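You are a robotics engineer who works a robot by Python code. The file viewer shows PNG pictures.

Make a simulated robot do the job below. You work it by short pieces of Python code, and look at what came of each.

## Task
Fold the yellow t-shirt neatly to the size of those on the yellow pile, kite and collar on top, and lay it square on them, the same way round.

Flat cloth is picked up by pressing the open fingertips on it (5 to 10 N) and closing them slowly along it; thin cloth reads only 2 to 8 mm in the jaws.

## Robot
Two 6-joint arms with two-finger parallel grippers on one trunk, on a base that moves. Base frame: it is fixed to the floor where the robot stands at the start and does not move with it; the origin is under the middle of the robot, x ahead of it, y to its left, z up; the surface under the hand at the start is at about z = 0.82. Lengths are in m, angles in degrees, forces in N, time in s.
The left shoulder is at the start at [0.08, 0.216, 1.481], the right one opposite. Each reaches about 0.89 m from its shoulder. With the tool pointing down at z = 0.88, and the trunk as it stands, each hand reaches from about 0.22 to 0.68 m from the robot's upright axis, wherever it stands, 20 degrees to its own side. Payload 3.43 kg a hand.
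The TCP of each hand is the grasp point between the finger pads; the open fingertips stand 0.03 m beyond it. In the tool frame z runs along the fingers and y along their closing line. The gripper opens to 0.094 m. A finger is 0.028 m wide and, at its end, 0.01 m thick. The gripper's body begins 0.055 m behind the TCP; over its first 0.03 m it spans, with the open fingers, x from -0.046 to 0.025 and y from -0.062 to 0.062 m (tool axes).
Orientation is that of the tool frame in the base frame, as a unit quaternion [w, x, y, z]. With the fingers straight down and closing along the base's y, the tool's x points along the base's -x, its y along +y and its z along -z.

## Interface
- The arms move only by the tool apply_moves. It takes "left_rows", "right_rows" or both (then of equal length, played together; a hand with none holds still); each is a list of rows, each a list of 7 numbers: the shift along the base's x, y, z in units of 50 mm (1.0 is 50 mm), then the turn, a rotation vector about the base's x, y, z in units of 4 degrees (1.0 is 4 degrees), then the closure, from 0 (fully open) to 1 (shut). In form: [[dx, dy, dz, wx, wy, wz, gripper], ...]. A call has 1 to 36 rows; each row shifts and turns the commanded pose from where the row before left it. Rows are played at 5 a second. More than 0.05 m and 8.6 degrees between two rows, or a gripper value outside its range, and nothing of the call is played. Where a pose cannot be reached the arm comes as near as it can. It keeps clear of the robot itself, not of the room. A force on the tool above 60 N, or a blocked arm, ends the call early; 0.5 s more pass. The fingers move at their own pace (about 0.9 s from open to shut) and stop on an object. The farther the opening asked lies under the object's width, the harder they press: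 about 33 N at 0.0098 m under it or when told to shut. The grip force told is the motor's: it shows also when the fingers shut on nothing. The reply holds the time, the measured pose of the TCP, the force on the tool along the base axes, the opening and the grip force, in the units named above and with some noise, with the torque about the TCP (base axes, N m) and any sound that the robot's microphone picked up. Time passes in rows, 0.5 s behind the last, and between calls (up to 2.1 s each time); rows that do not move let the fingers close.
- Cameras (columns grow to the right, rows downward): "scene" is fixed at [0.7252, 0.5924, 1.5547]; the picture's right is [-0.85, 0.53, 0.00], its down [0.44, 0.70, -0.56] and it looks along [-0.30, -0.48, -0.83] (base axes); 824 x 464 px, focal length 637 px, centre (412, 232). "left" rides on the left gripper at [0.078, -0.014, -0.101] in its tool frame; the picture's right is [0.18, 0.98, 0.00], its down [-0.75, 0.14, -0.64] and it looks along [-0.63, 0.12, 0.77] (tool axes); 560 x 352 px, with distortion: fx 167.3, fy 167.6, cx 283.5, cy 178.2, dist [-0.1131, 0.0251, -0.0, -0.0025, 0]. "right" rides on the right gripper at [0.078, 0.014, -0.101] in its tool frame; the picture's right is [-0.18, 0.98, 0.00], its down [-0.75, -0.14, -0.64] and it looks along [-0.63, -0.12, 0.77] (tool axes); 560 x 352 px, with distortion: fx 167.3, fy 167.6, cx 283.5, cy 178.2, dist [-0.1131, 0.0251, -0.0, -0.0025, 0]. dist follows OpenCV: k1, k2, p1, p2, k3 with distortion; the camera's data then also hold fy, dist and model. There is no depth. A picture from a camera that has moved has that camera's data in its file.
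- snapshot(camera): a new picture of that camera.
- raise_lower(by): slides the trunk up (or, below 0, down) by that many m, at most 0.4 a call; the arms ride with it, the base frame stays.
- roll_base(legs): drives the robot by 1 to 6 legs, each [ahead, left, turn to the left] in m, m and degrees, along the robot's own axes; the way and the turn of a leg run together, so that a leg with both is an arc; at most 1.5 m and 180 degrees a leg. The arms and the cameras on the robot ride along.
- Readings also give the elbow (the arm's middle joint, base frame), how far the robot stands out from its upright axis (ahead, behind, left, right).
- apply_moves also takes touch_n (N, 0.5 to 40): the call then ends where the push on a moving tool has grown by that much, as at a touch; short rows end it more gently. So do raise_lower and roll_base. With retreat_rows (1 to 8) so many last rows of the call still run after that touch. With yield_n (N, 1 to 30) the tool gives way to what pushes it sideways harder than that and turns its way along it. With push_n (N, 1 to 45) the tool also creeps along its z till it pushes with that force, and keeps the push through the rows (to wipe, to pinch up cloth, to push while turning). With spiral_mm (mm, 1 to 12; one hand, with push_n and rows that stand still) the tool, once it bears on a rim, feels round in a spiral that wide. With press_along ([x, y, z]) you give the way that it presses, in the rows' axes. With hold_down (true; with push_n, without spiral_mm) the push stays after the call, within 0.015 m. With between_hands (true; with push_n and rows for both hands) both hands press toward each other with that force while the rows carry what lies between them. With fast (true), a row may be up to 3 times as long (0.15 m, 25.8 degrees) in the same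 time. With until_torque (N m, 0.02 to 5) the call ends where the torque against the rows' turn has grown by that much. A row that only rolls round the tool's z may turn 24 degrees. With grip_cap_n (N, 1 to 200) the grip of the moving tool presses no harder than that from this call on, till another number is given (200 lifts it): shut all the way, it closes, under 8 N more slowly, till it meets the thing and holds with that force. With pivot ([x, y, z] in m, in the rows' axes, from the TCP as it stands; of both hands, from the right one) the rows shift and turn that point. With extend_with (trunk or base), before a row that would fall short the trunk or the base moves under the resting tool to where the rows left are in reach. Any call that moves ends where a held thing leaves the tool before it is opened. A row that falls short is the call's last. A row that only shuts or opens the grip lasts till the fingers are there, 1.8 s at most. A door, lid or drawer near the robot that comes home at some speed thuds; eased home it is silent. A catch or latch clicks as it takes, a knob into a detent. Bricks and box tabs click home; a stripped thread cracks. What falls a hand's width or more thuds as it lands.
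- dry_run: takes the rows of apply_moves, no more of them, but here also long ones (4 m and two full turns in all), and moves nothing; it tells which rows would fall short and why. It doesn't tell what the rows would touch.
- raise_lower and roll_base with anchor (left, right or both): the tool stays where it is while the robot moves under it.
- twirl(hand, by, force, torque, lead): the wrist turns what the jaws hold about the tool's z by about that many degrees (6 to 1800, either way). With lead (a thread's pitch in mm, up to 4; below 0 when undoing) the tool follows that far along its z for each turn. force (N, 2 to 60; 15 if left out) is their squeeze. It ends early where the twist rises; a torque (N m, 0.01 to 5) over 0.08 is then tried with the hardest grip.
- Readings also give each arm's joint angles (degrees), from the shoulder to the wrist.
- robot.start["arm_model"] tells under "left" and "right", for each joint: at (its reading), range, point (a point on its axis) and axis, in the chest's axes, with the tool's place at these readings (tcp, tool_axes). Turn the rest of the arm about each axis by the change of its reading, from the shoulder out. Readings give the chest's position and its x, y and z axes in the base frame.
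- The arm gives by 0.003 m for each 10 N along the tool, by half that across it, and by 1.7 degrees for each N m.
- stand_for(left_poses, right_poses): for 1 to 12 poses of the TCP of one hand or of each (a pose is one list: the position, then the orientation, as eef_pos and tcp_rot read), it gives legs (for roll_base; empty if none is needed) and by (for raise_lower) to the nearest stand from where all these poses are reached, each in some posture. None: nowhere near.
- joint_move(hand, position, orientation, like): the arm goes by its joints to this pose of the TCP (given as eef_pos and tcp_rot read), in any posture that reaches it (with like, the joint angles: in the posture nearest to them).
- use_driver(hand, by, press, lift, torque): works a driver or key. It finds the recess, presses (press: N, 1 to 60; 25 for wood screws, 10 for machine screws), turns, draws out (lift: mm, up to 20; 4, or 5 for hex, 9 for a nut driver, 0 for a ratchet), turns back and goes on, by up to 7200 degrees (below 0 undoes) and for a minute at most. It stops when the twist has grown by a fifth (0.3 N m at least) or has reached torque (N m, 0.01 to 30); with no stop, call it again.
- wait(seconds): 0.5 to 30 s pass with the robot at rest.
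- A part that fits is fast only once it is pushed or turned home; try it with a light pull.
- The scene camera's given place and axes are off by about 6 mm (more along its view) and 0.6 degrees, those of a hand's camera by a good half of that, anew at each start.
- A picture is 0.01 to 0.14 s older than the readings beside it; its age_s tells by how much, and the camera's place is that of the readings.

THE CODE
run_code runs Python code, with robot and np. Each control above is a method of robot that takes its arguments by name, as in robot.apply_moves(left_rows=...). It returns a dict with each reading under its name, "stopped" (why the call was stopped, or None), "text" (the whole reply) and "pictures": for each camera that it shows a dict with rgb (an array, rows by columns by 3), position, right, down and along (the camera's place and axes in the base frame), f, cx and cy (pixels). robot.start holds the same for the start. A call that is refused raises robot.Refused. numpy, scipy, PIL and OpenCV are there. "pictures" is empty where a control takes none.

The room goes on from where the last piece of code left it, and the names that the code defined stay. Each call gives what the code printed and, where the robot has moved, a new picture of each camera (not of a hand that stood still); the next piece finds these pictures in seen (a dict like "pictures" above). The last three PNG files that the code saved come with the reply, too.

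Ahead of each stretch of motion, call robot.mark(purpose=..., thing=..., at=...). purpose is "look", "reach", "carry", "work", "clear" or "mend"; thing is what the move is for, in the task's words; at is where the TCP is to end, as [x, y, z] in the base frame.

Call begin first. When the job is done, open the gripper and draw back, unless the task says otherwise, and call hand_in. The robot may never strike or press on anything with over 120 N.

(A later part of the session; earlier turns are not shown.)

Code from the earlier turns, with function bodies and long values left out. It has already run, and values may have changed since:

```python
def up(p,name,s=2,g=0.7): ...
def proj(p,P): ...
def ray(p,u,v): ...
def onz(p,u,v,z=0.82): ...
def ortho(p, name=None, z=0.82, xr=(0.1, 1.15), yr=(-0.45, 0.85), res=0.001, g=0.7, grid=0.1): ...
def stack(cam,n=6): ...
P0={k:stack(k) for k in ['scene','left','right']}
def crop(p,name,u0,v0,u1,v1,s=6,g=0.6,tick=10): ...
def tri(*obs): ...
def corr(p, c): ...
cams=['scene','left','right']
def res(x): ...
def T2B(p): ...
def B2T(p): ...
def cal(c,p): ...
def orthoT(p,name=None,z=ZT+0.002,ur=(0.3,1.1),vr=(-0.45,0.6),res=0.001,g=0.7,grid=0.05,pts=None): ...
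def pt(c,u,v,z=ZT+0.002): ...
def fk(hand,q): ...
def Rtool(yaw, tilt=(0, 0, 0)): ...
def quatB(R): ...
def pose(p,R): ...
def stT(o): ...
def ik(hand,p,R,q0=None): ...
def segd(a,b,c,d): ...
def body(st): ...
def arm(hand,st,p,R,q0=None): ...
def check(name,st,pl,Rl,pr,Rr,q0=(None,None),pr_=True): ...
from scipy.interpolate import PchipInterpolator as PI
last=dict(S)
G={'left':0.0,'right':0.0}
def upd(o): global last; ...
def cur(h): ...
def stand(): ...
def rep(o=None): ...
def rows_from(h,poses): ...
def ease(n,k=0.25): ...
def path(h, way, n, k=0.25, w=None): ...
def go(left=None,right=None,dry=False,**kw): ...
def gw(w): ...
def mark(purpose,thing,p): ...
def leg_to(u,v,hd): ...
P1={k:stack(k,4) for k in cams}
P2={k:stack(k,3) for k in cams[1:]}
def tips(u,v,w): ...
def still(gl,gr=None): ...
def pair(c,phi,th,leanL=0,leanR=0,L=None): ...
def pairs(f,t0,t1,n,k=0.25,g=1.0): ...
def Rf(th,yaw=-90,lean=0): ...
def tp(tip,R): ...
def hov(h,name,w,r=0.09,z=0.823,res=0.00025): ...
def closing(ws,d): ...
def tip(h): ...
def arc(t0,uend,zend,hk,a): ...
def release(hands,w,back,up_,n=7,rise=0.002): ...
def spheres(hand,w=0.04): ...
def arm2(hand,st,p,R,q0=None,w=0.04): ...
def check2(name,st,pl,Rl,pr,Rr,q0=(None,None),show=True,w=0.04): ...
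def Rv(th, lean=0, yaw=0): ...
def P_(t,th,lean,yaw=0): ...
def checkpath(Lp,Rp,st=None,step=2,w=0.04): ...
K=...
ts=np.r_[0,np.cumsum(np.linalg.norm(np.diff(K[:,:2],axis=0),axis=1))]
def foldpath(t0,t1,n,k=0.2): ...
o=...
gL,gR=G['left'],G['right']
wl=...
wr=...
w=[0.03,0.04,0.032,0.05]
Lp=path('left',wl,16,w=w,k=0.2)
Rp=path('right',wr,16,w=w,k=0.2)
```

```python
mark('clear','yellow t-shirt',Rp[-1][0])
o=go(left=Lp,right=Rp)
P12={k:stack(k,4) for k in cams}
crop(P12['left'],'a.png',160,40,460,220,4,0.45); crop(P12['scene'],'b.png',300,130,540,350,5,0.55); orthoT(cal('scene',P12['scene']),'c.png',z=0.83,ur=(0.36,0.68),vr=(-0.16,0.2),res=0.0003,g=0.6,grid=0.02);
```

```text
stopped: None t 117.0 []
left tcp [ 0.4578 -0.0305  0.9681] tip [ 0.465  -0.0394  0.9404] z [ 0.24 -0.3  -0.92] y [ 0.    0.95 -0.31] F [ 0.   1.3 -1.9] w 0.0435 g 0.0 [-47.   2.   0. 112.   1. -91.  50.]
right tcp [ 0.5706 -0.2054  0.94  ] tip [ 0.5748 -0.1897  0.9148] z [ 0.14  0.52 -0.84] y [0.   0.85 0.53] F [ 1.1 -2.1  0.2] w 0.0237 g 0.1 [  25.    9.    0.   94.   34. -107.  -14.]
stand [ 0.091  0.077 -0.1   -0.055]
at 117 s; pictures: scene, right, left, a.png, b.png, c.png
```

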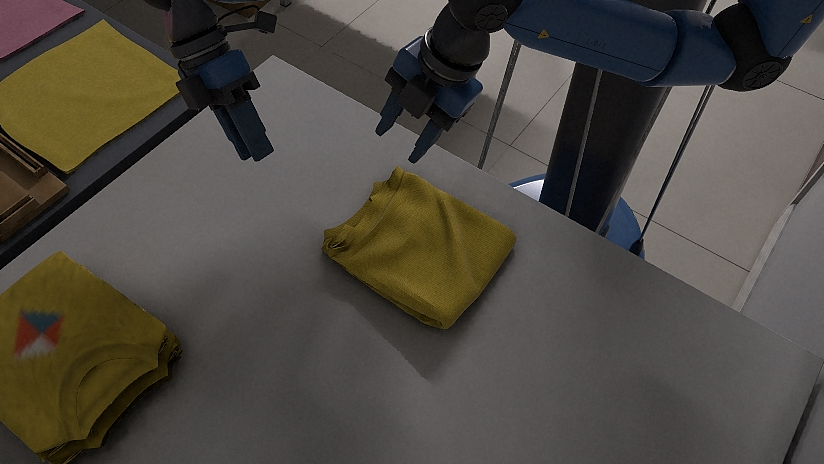

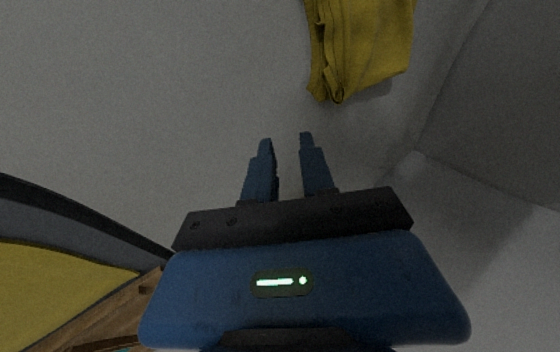

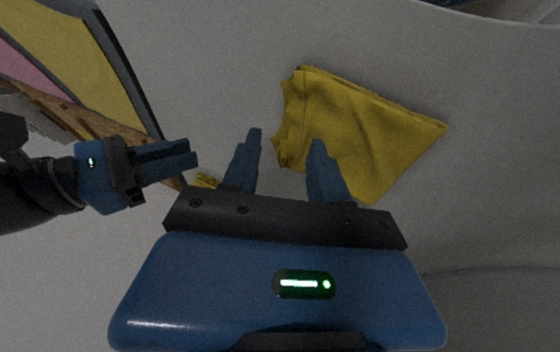

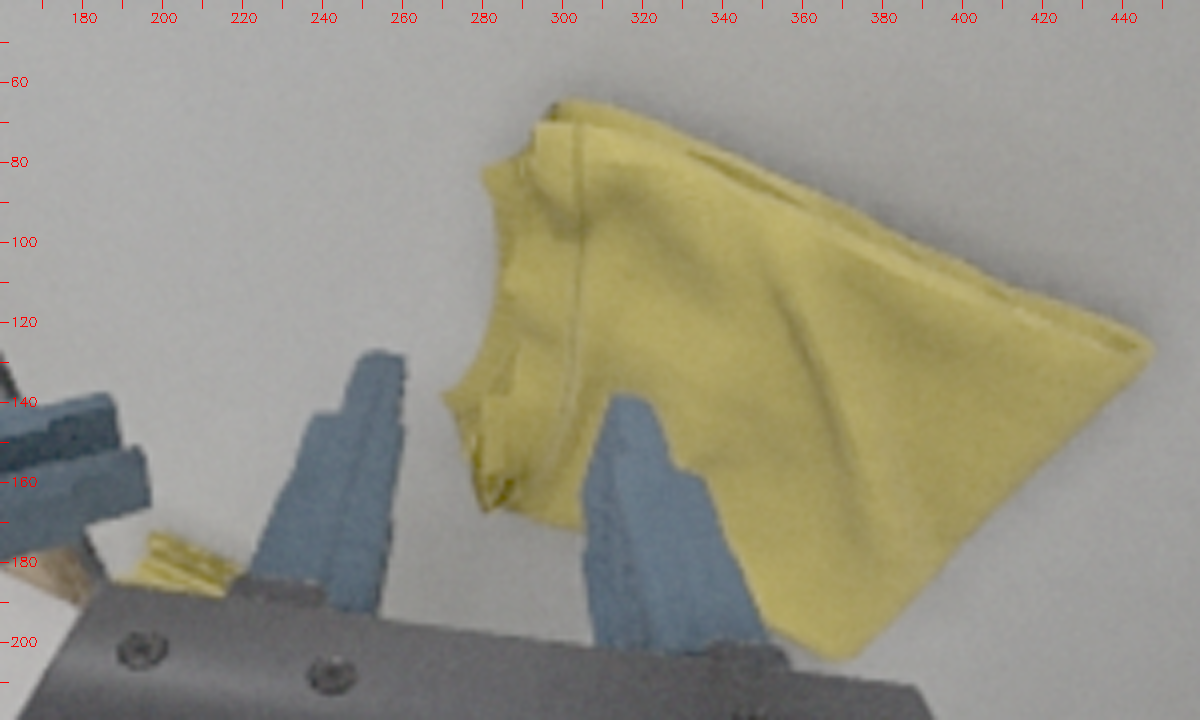

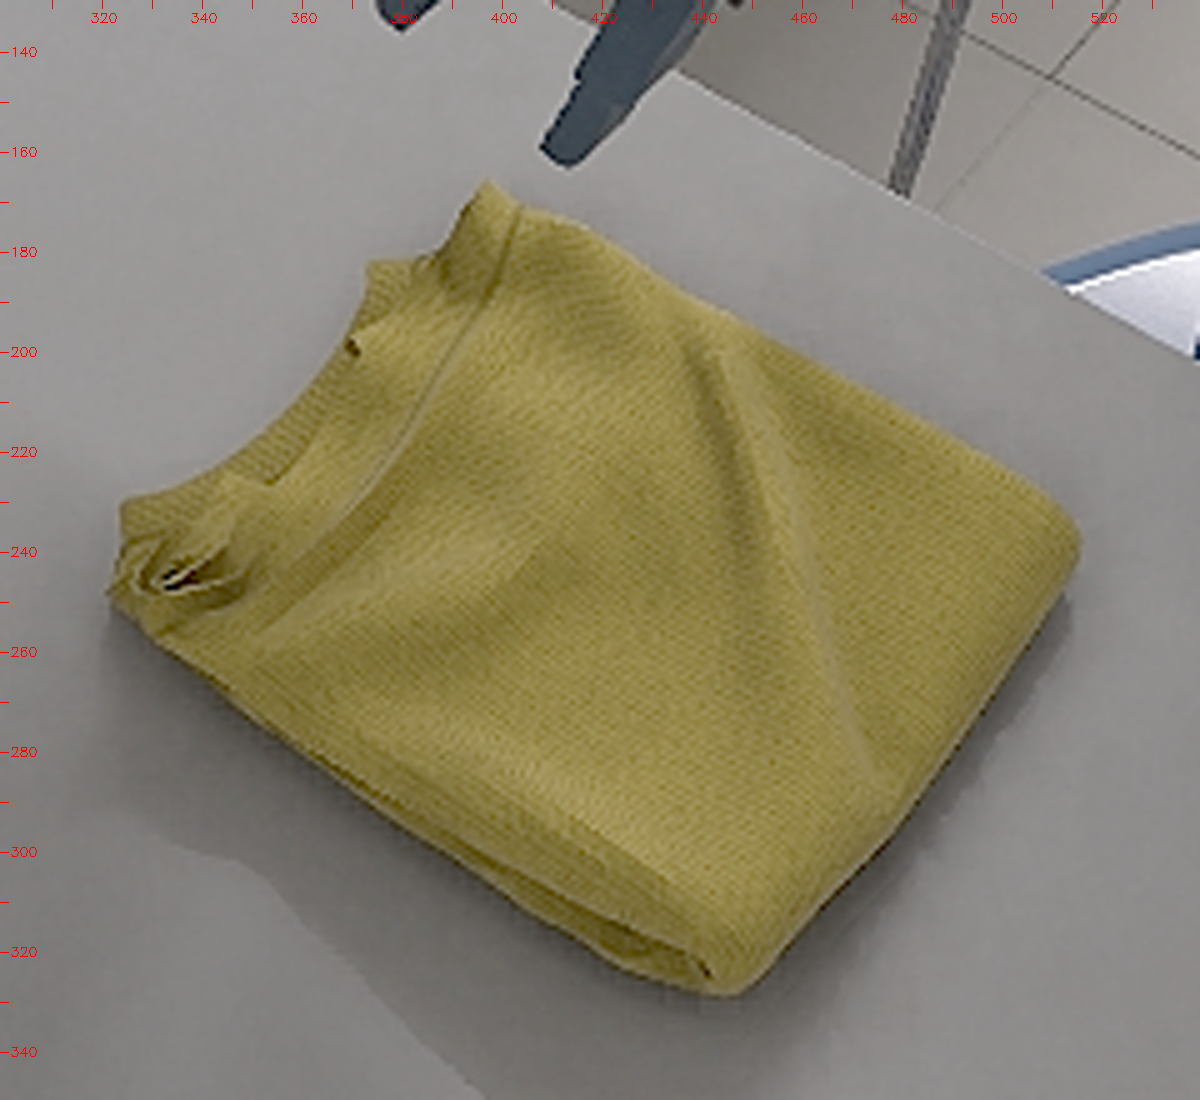

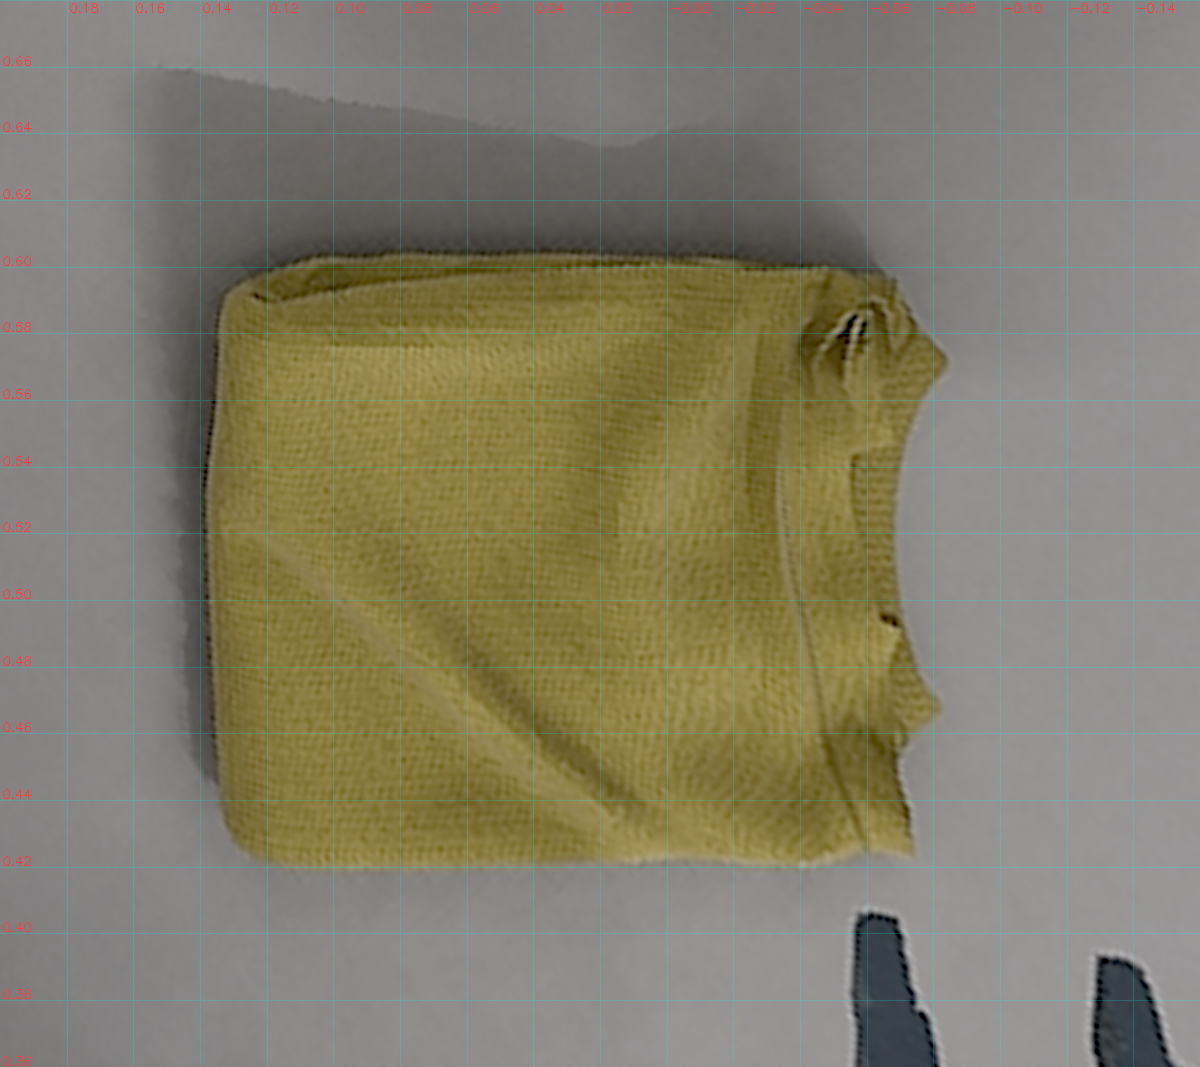

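```python
g=gw(0.064)
wl=[(*P_([0.53,-0.015,0.93],-10,10),(G['left']+g)/2),(*P_([0.578,-0.035,0.922],0,1),g),(*P_([0.582,-0.058,0.915],5,-3),g)]
wr=[(*P_([0.50,-0.19,0.915],20,12),(G['right']+g)/2),(*P_([0.45,-0.14,0.915],10,12),g),(*P_([0.446,-0.058,0.915],5,12),g)]
w=[1,1,1]
Lp=path('left',wl,14,w=w); Rp=path('right',wr,14,w=w)
checkpath(Lp,Rp,step=1,w=0.064); go(left=Lp,right=Rp,dry=True)
st_=stand()[:3]+(-0.125,)
q=check2('pick',st_,*P_([0.582,-0.058,0.824],5,-3),*P_([0.446,-0.058,0.826],5,12),w=0.064)
```

```text
0        eL 0.000 eR 0.000 gap 0.107 body 0.047 zmin 0.953 umax 0.608 [-47.   2. 112.   1. -92.  50.] [  25.    8.   96.   34. -107.  -14.]
1        eL 0.000 eR 0.000 gap 0.096 body 0.047 zmin 0.955 umax 0.597 [-46.   3. 110.   2. -92.  48.] [  25.    6.   99.   32. -107.  -14.]
2        eL 0.000 eR 0.000 gap 0.083 body 0.047 zmin 0.958 umax 0.579 [-44.   5. 108.   2. -94.  46.] [  25.    3.  103.   30. -107.  -14.]
3        eL 0.000 eR 0.000 gap 0.074 body 0.049 zmin 0.963 umax 0.556 [-42.   7. 105.   2. -96.  43.] [  25.   -1.  109.   28. -106.  -15.]
4        eL 0.000 eR 0.000 gap 0.076 body 0.051 zmin 0.967 umax 0.560 [-40.  10. 101.   1. -97.  42.] [  25.   -5.  114.   25. -105.  -15.]
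5        eL 0.000 eR 0.000 gap 0.082 body 0.052 zmin 0.971 umax 0.580 [-39.  14.  96.   1. -99.  40.] [  23.   -9.  119.   22. -104.  -15.]
6        eL 0.000 eR 0.000 gap 0.085 body 0.038 zmin 0.974 umax 0.601 [ -39.   19.   88.    0. -100.   39.] [  20.  -13.  123.   18. -103.  -13.]
7        eL 0.000 eR 0.000 gap 0.060 body 0.034 zmin 0.978 umax 0.619 [ -39.   24.   81.   -0. -101.   39.] [  15.  -17.  126.   15. -101.  -10.]
8        eL 0.000 eR 0.000 gap 0.041 body 0.039 zmin 0.980 umax 0.627 [ -39.   28.   74.   -1. -102.   39.] [  8. -18. 128.  11. -99.  -5.]
9        eL 0.000 eR 0.000 gap 0.027 body 0.048 zmin 0.982 umax 0.631 [ -40.   31.   70.   -1. -102.   40.] [  2. -19. 129.   9. -98.   1.]
10       eL 0.000 eR 0.000 gap 0.019 body 0.051 zmin 0.983 umax 0.635 [ -40.   33.   66.   -1. -102.   40.] [ -5. -19. 129.   6. -97.   7.]
11       eL 0.000 eR 0.000 gap 0.012 body 0.050 zmin 0.983 umax 0.637 [ -41.   35.   62.   -2. -101.   41.] [-11. -19. 128.   3. -97.  12.]
12       eL 0.000 eR 0.000 gap 0.013 body 0.050 zmin 0.981 umax 0.639 [ -41.   36.   60.   -2. -101.   41.] [-14. -18. 128.   2. -97.  15.]
13       eL 0.000 eR 0.000 gap 0.014 body 0.050 zmin 0.981 umax 0.639 [ -41.   36.   60.   -2. -101.   41.] [-15. -18. 128.   2. -97.  16.]
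DRY [(np.float64(0.4), np.float64(3.8)), (np.float64(0.48), np.float64(3.6))] every row is in reach
pick     eL 0.000 eR 0.000 gap 0.014 body 0.050 zmin 0.890 umax 0.639 [-41.  36.  56.  -2. -97.  41.] [-15. -19. 125.   2. -94.  16.]
at 117 s; pictures: scene
```

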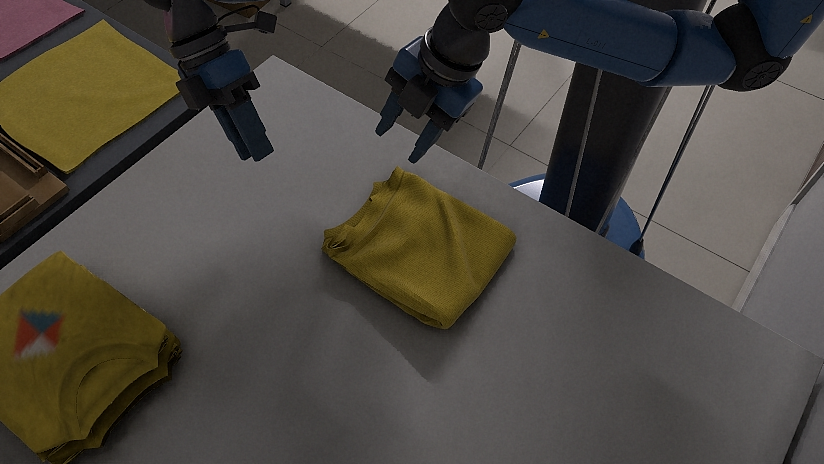

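```python
wl=[(*P_([0.53,-0.015,0.93],-10,10),(G['left']+g)/2),(*P_([0.578,-0.04,0.91],1,0),g),(*P_([0.582,-0.058,0.865],5,-3),g)]
wr=[(*P_([0.50,-0.185,0.91],20,12),(G['right']+g)/2),(*P_([0.45,-0.125,0.895],9,12),g),(*P_([0.446,-0.058,0.865],5,12),g)]
Lp=path('left',wl,15,w=w); Rp=path('right',wr,15,w=w)
checkpath(Lp,Rp,step=3,w=0.064)
q=check2('pick',stand(),*P_([0.582,-0.058,0.822],5,-3),*P_([0.446,-0.058,0.824],5,12),w=0.064)
mark('reach','folded yellow t-shirt',[0.583,-0.061,0.854])
o=go(left=Lp,right=Rp)
if o:
    hov('left','a.png',0.064,z=0.828); hov('right','b.png',0.064,z=0.828)
```

```text
0        eL 0.000 eR 0.000 gap 0.107 body 0.047 zmin 0.952 umax 0.609 [-47.   2. 112.   1. -92.  50.] [  25.    8.   96.   34. -107.  -14.]
3        eL 0.000 eR 0.000 gap 0.075 body 0.048 zmin 0.959 umax 0.562 [-42.   7. 106.   2. -95.  44.] [  25.   -0.  107.   28. -106.  -15.]
6        eL 0.000 eR 0.000 gap 0.078 body 0.042 zmin 0.964 umax 0.592 [ -39.   17.   91.    1. -100.   40.] [  20.  -12.  120.   19. -101.  -13.]
9        eL 0.000 eR 0.000 gap 0.028 body 0.048 zmin 0.958 umax 0.630 [ -40.   30.   68.   -1. -100.   40.] [  2. -20. 125.   9. -93.   0.]
12       eL 0.000 eR 0.000 gap 0.013 body 0.050 zmin 0.939 umax 0.638 [-41.  36.  52.  -2. -93.  41.] [-12. -20. 121.   3. -89.  13.]
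14       eL 0.000 eR 0.000 gap 0.014 body 0.050 zmin 0.931 umax 0.639 [-41.  37.  49.  -2. -91.  41.] [-15. -19. 120.   2. -88.  16.]
pick     eL 0.000 eR 0.000 gap 0.014 body 0.050 zmin 0.888 umax 0.639 [-41.  41.  33.  -2. -80.  42.] [-15. -19. 113.   2. -80.  16.]
stopped: None t 120.5 []
left tcp [ 0.5838 -0.0605  0.8948] tip [ 0.5822 -0.058   0.8649] z [-0.05  0.08 -1.  ] y [-0.01  1.    0.08] F [-0.2 -0.7  1.2] w 0.0634 g 0.1 [-41.  37.   0.  49.  -2. -91.  42.]
right tcp [ 0.4404 -0.0609  0.8944] tip [ 0.4466 -0.0581  0.8652] z [ 0.21  0.09 -0.97] y [-0.    1.    0.09] F [ 1.1 -2.   2. ] w 0.0651 g 0.2 [-15. -19.   0. 120.   2. -88.  15.]
stand [ 0.091  0.077 -0.1   -0.055]
at 120 s; pictures: scene, right, left, a.png, b.png
```

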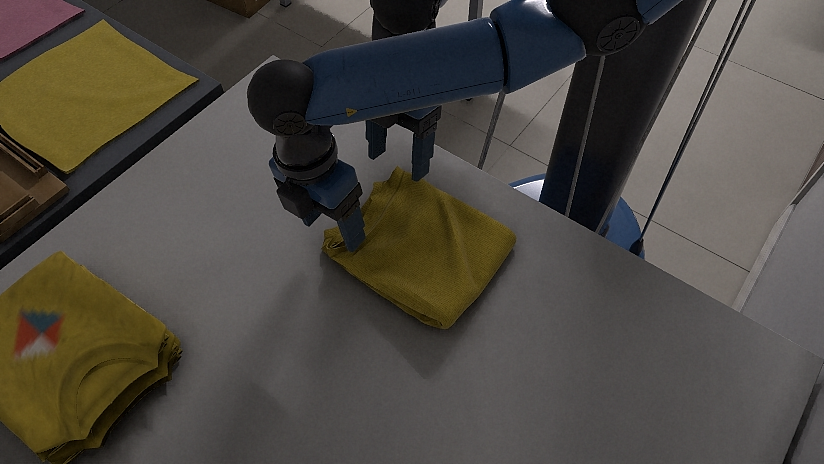

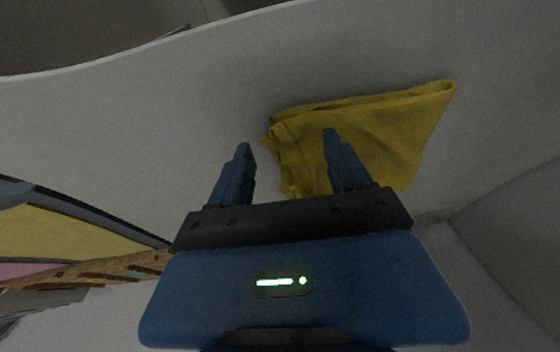

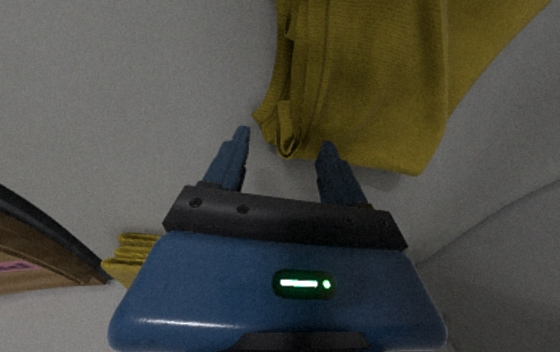

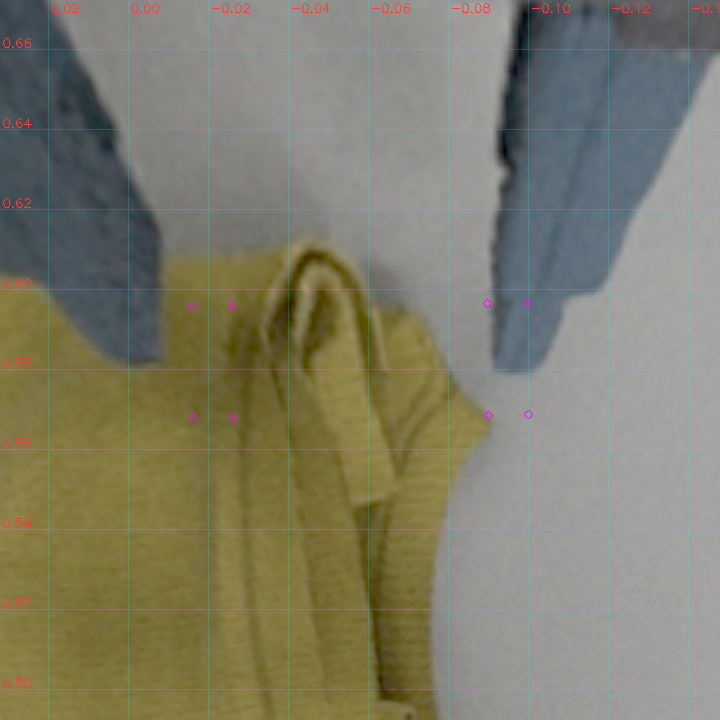

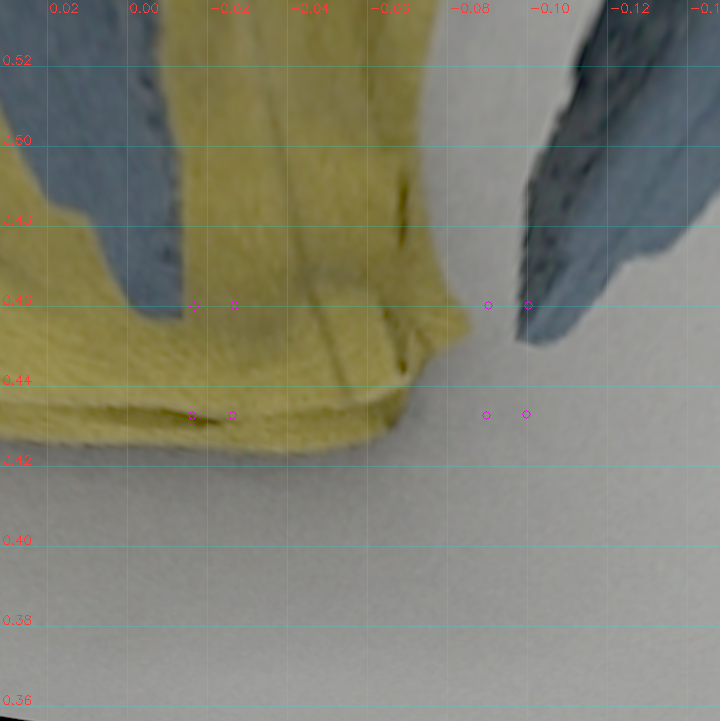

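```python
mark('reach','folded yellow t-shirt',[0.584,-0.062,0.854])
o=go(left=path('left',[(*P_([0.583,-0.059,0.8285],5,-3),G['left'])],5),right=path('right',[(*P_([0.4445,-0.0585,0.830],5,12),G['right'])],5))
o=upd(robot.apply_moves(left_rows=still([G['left']]*6),right_rows=still([G['right']]*6),push_n=8)); rep(o)
if min(last['left_contact_force'][2],last['right_contact_force'][2])>4.5:
    rows=still([gw(w_) for w_ in (0.053,0.042,0.031,0.02,0.0,0.0)])
    o=upd(robot.apply_moves(left_rows=rows,right_rows=rows,push_n=8,grip_cap_n=16)); G['left']=G['right']=1.0; rep(o)
    P13={k:stack(k,3) for k in cams}
    crop(P13['left'],'a.png',200,0,400,220,5,0.45); crop(P13['right'],'b.png',200,70,460,220,5,0.45); crop(P13['scene'],'c.png',300,130,540,350,5,0.55)
```

```text
stopped: None t 121.9 []
left tcp [ 0.5844 -0.0617  0.8589] tip [ 0.5829 -0.0591  0.8291] z [-0.05  0.09 -0.99] y [0.   1.   0.09] F [0.7 1.  1.2] w 0.0636 g 0.7 [-41.  41.   0.  36.  -2. -82.  42.]
right tcp [ 0.4377 -0.0607  0.8592] tip [ 0.4441 -0.0582  0.83  ] z [ 0.21  0.08 -0.97] y [-0.    1.    0.09] F [ 0.  -0.2  0.1] w 0.0651 g 0.7 [-15. -19.   0. 114.   2. -81.  16.]
stand [ 0.091  0.077 -0.1   -0.055]
stopped: None t 123.5 []
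left tcp [ 0.584  -0.0617  0.8552] tip [ 0.5826 -0.059   0.8254] z [-0.05  0.09 -0.99] y [0.   1.   0.09] F [0.4 0.6 6.8] w 0.0636 g 0.4 [-41.  42.   0.  33.  -2. -80.  42.]
right tcp [ 0.4382 -0.0601  0.8552] tip [ 0.4446 -0.0576  0.826 ] z [ 0.21  0.08 -0.97] y [-0.    1.    0.08] F [-1.3 -1.9  9.1] w 0.0651 g 0.3 [-16. -19.   0. 113.   1. -81.  16.]
stand [ 0.091  0.077 -0.1   -0.055]
stopped: None t 127.4 []
left tcp [ 0.5841 -0.0617  0.8579] tip [ 0.5826 -0.0588  0.8281] z [-0.05  0.1  -0.99] y [0.  1.  0.1] F [-0.4  4.   6.7] w 0.009 g 16.9 [-41.  42.   0.  33.  -2. -81.  42.]
right tcp [ 0.439  -0.0598  0.8559] tip [ 0.4455 -0.0573  0.8267] z [ 0.22  0.08 -0.97] y [-0.    1.    0.08] F [-0.2 -1.9  7.5] w 0.0061 g 24.2 [-16. -19.   0. 113.   1. -80.  16.]
stand [ 0.091  0.077 -0.1   -0.055]
at 128 s; pictures: scene, right, left, a.png, b.png, c.png
```

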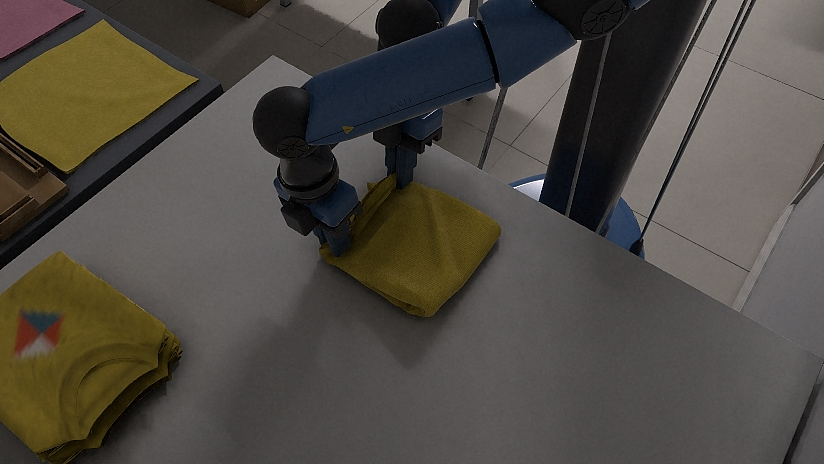

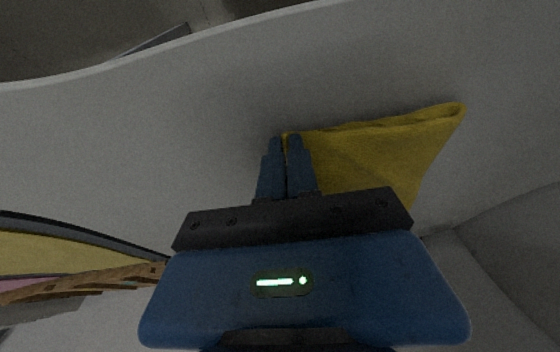

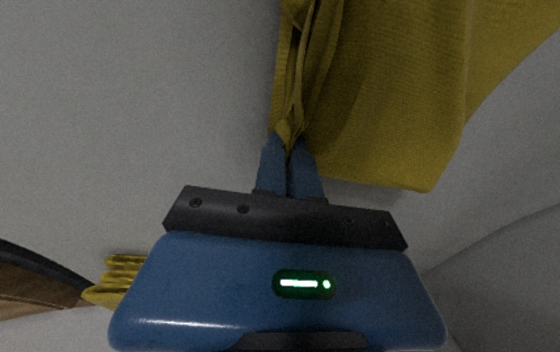

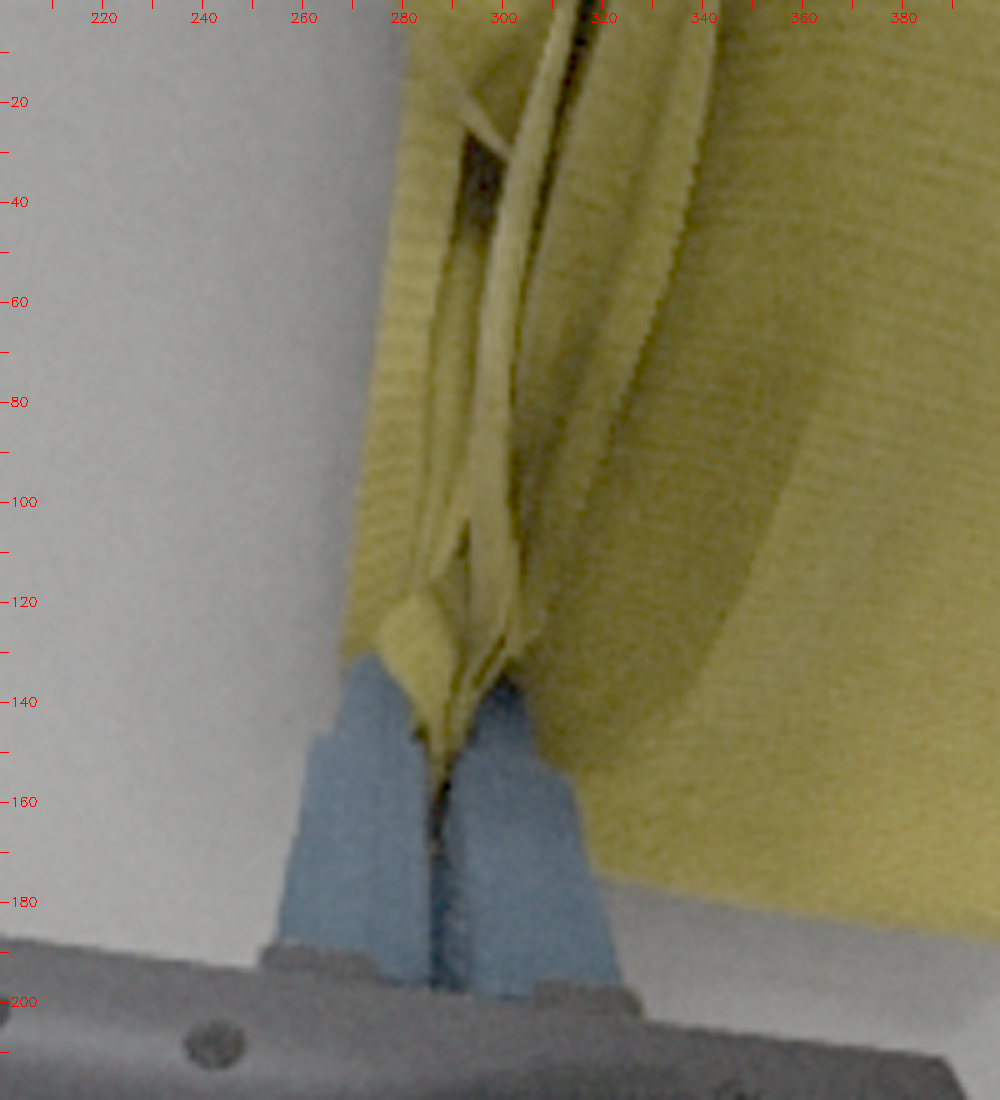

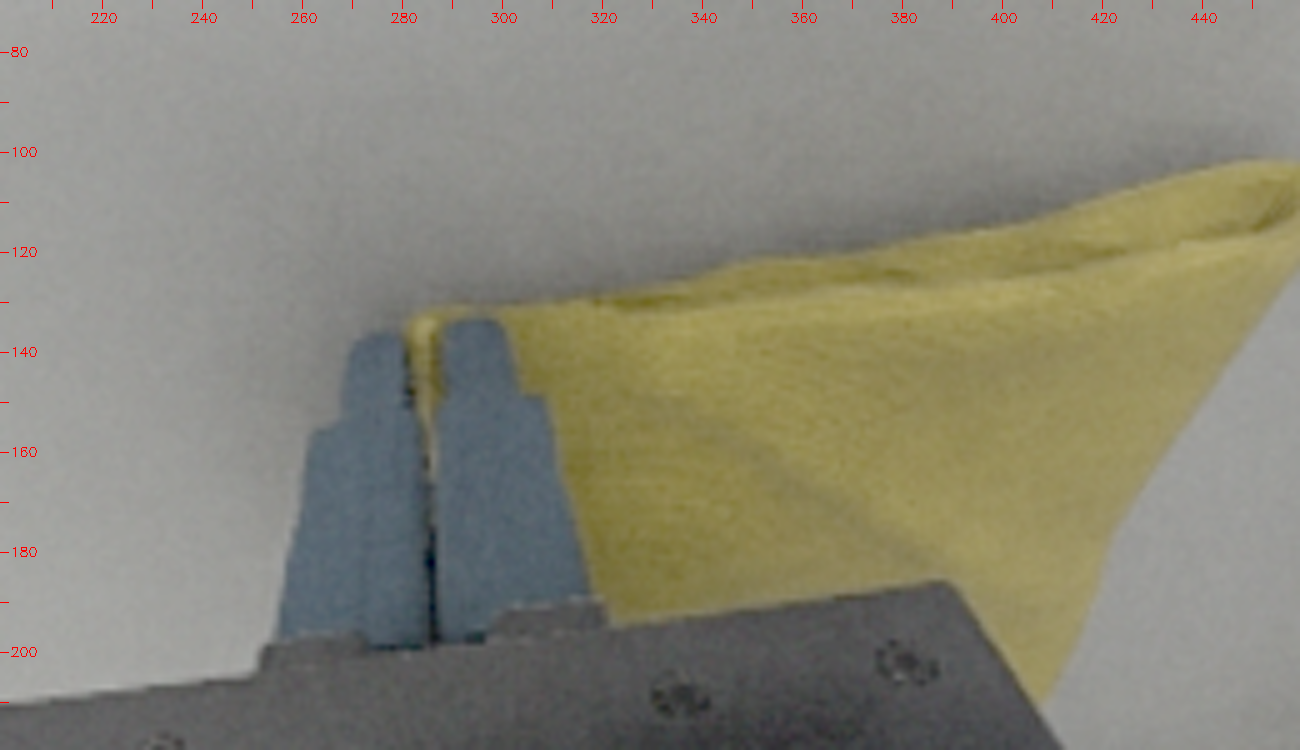

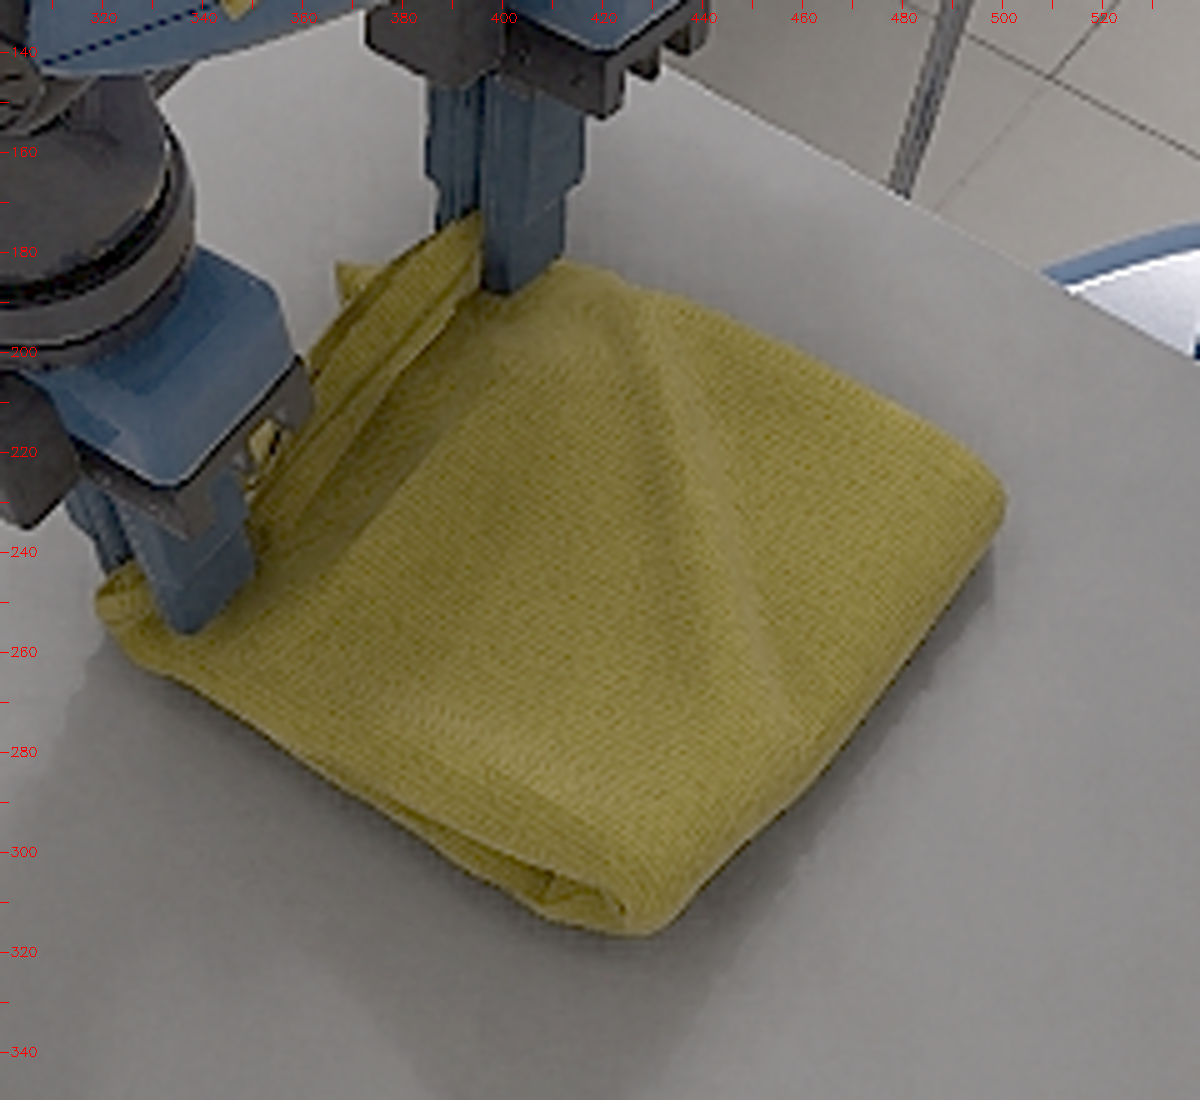

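```python
tl,tr=tip('left'),tip('right')
mark('carry','folded yellow t-shirt',cur('left')[0]+[0,0,0.045])
o=go(left=path('left',[(*P_([tl[0],tl[1]+0.003,0.876],3,-2),1.0)],6,k=0.4),right=path('right',[(*P_([tr[0],tr[1]+0.002,0.876],3,13),1.0)],6,k=0.4))
P14={k:stack(k,3) for k in cams}
crop(P14['left'],'a.png',200,0,400,220,5,0.45); crop(P14['right'],'b.png',200,70,460,220,5,0.45); crop(P14['scene'],'c.png',280,110,540,350,5,0.55)
```

```text
stopped: None t 129.0 []
left tcp [ 0.5836 -0.0572  0.9021] tip [ 0.5826 -0.0559  0.8721] z [-0.03  0.04 -1.  ] y [0.   1.   0.04] F [-0.4  0.5 -1.8] w 0.0071 g 24.9 [-40.  34.   0.  55.  -1. -93.  40.]
right tcp [ 0.4389 -0.0578  0.9018] tip [ 0.4453 -0.056   0.8726] z [ 0.21  0.06 -0.97] y [0.01 1.   0.06] F [-0.9 -1.6 -0.5] w 0.0059 g 16.2 [-17. -19.   0. 121.  -0. -89.  18.]
stand [ 0.091  0.077 -0.1   -0.055]
at 129 s; pictures: scene, right, left, a.png, b.png, c.png
```

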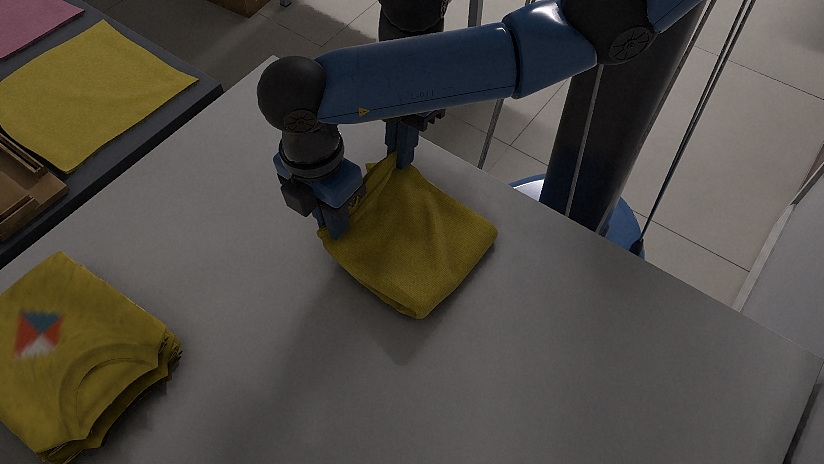

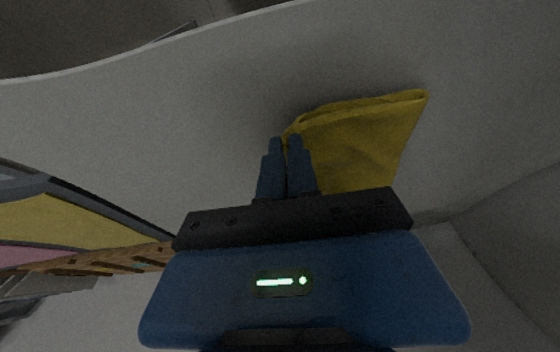

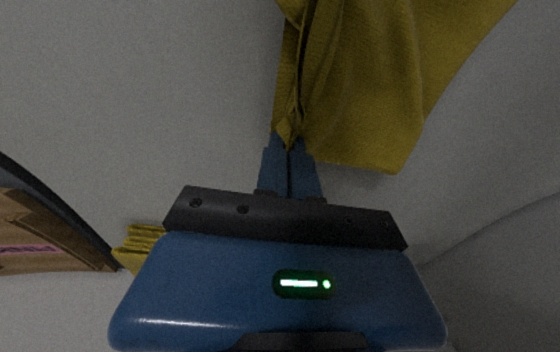

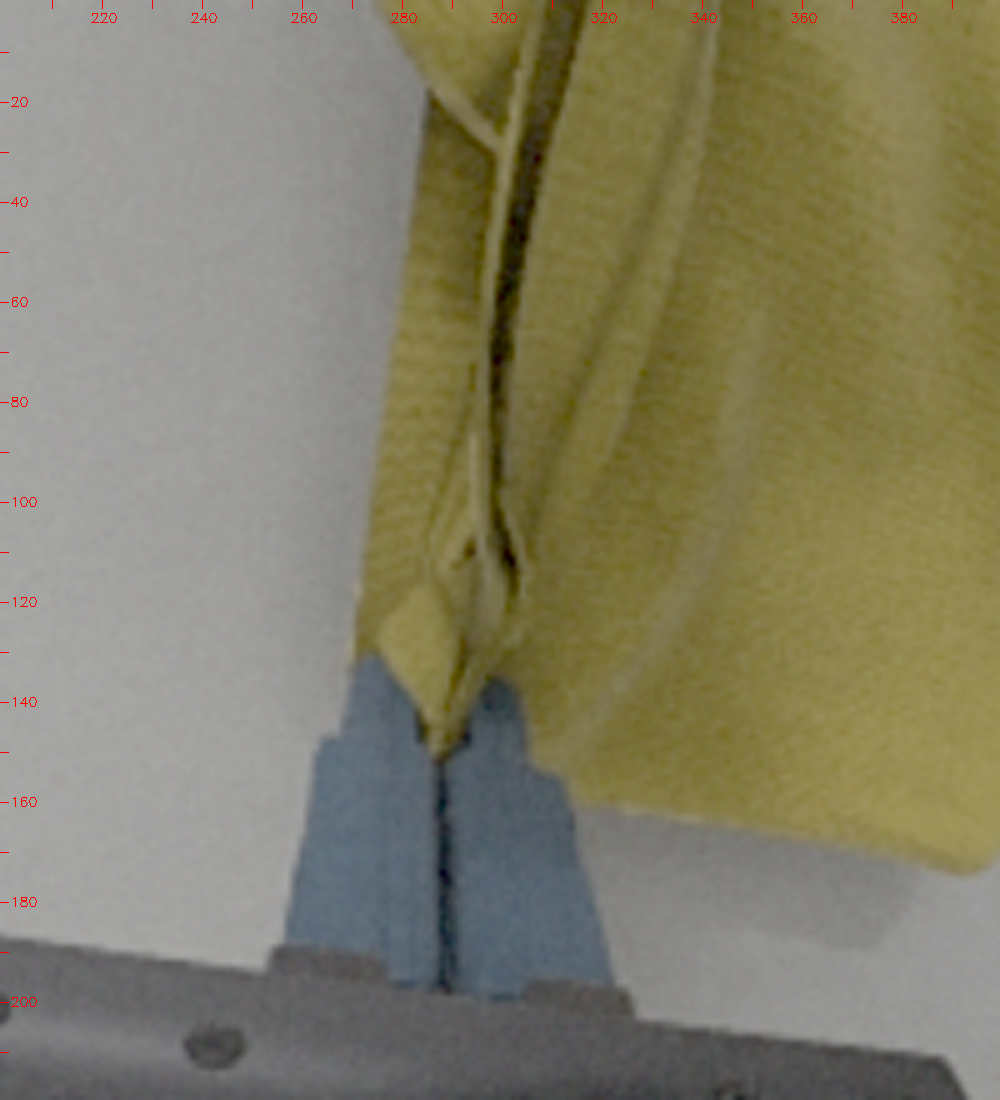

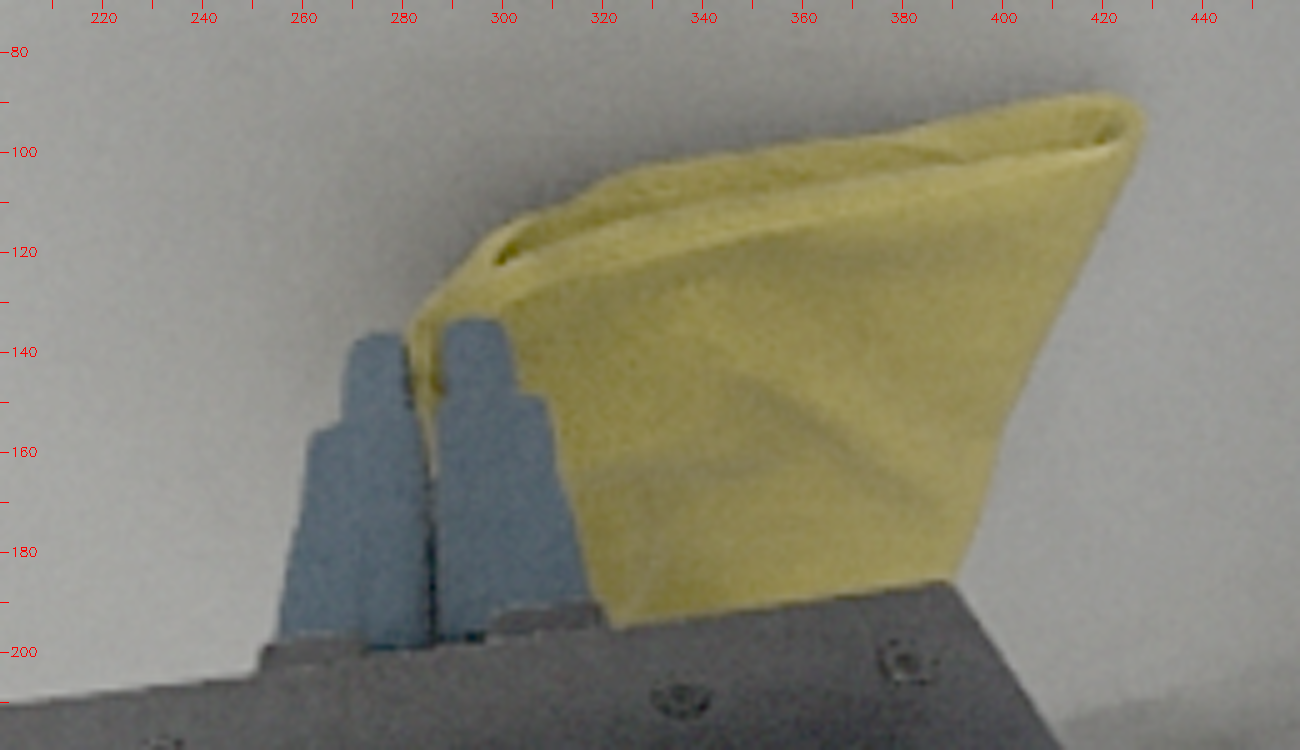

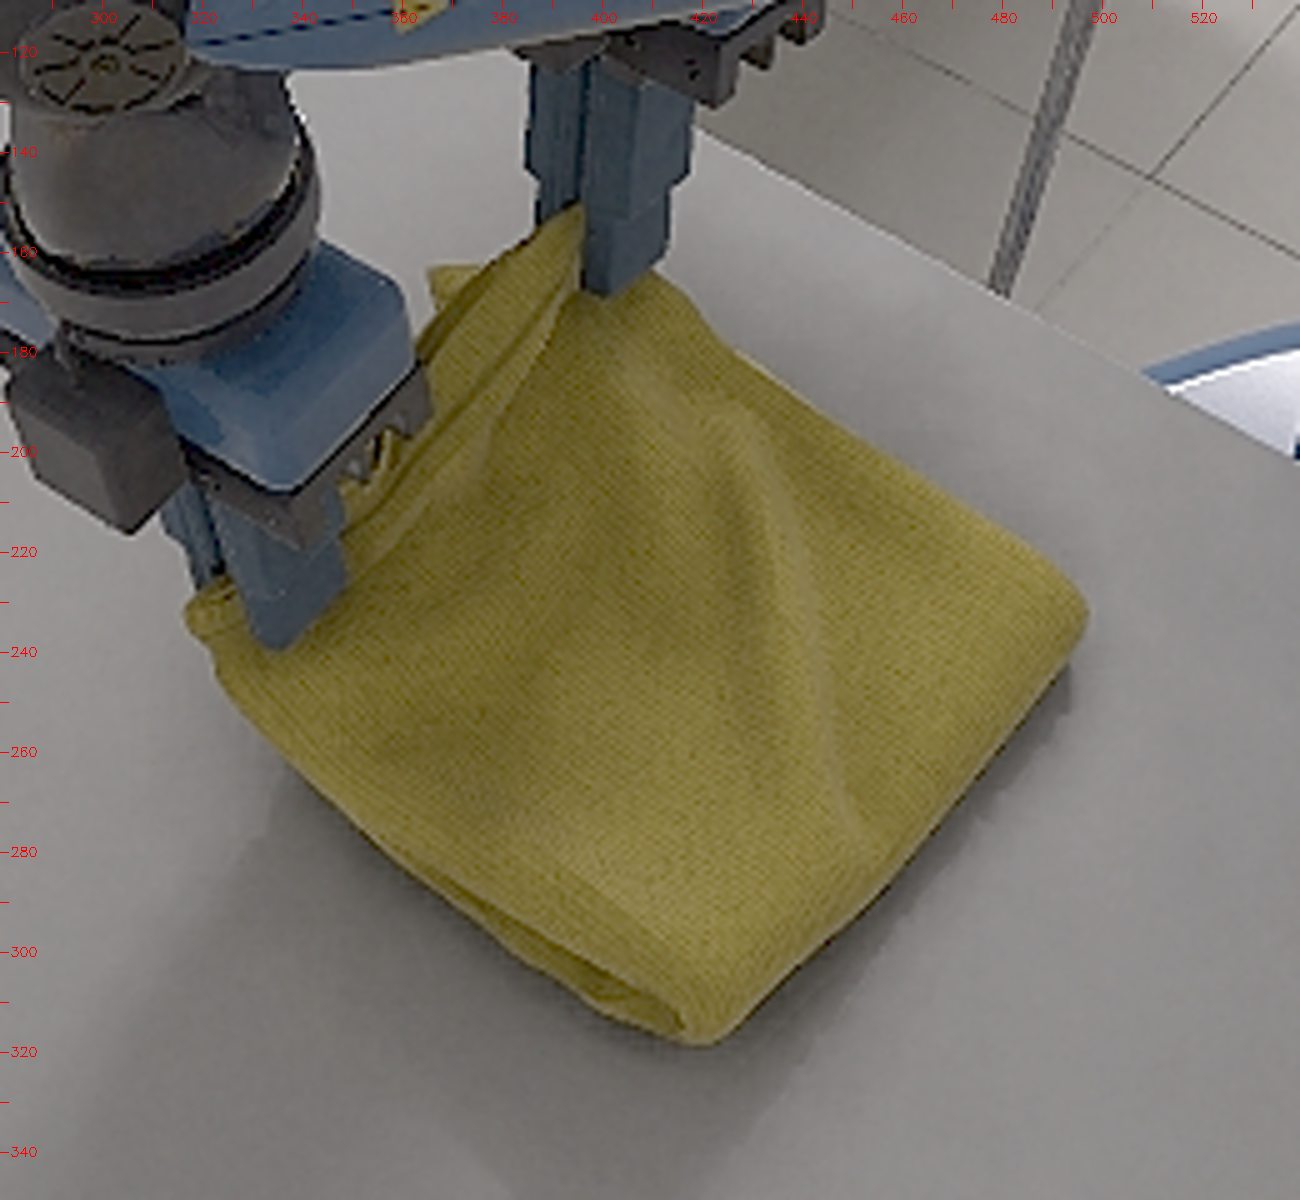

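```python
views={'s':('scene',P0['scene']),'l0':('left',P0['left']),'r0':('right',P0['right']),'l1':('left',P1['left']),'r1':('right',P1['right']),'l2':('left',P2['left']),'r2':('right',P2['right'])}
crop(P1['left'],'a.png',20,40,360,260,4,0.5); crop(P1['right'],'b.png',280,0,500,120,7,0.5); crop(P2['right'],'c.png',60,0,300,210,6,0.5)
```

```text
at 129 s; pictures: a.png, b.png, c.png
```

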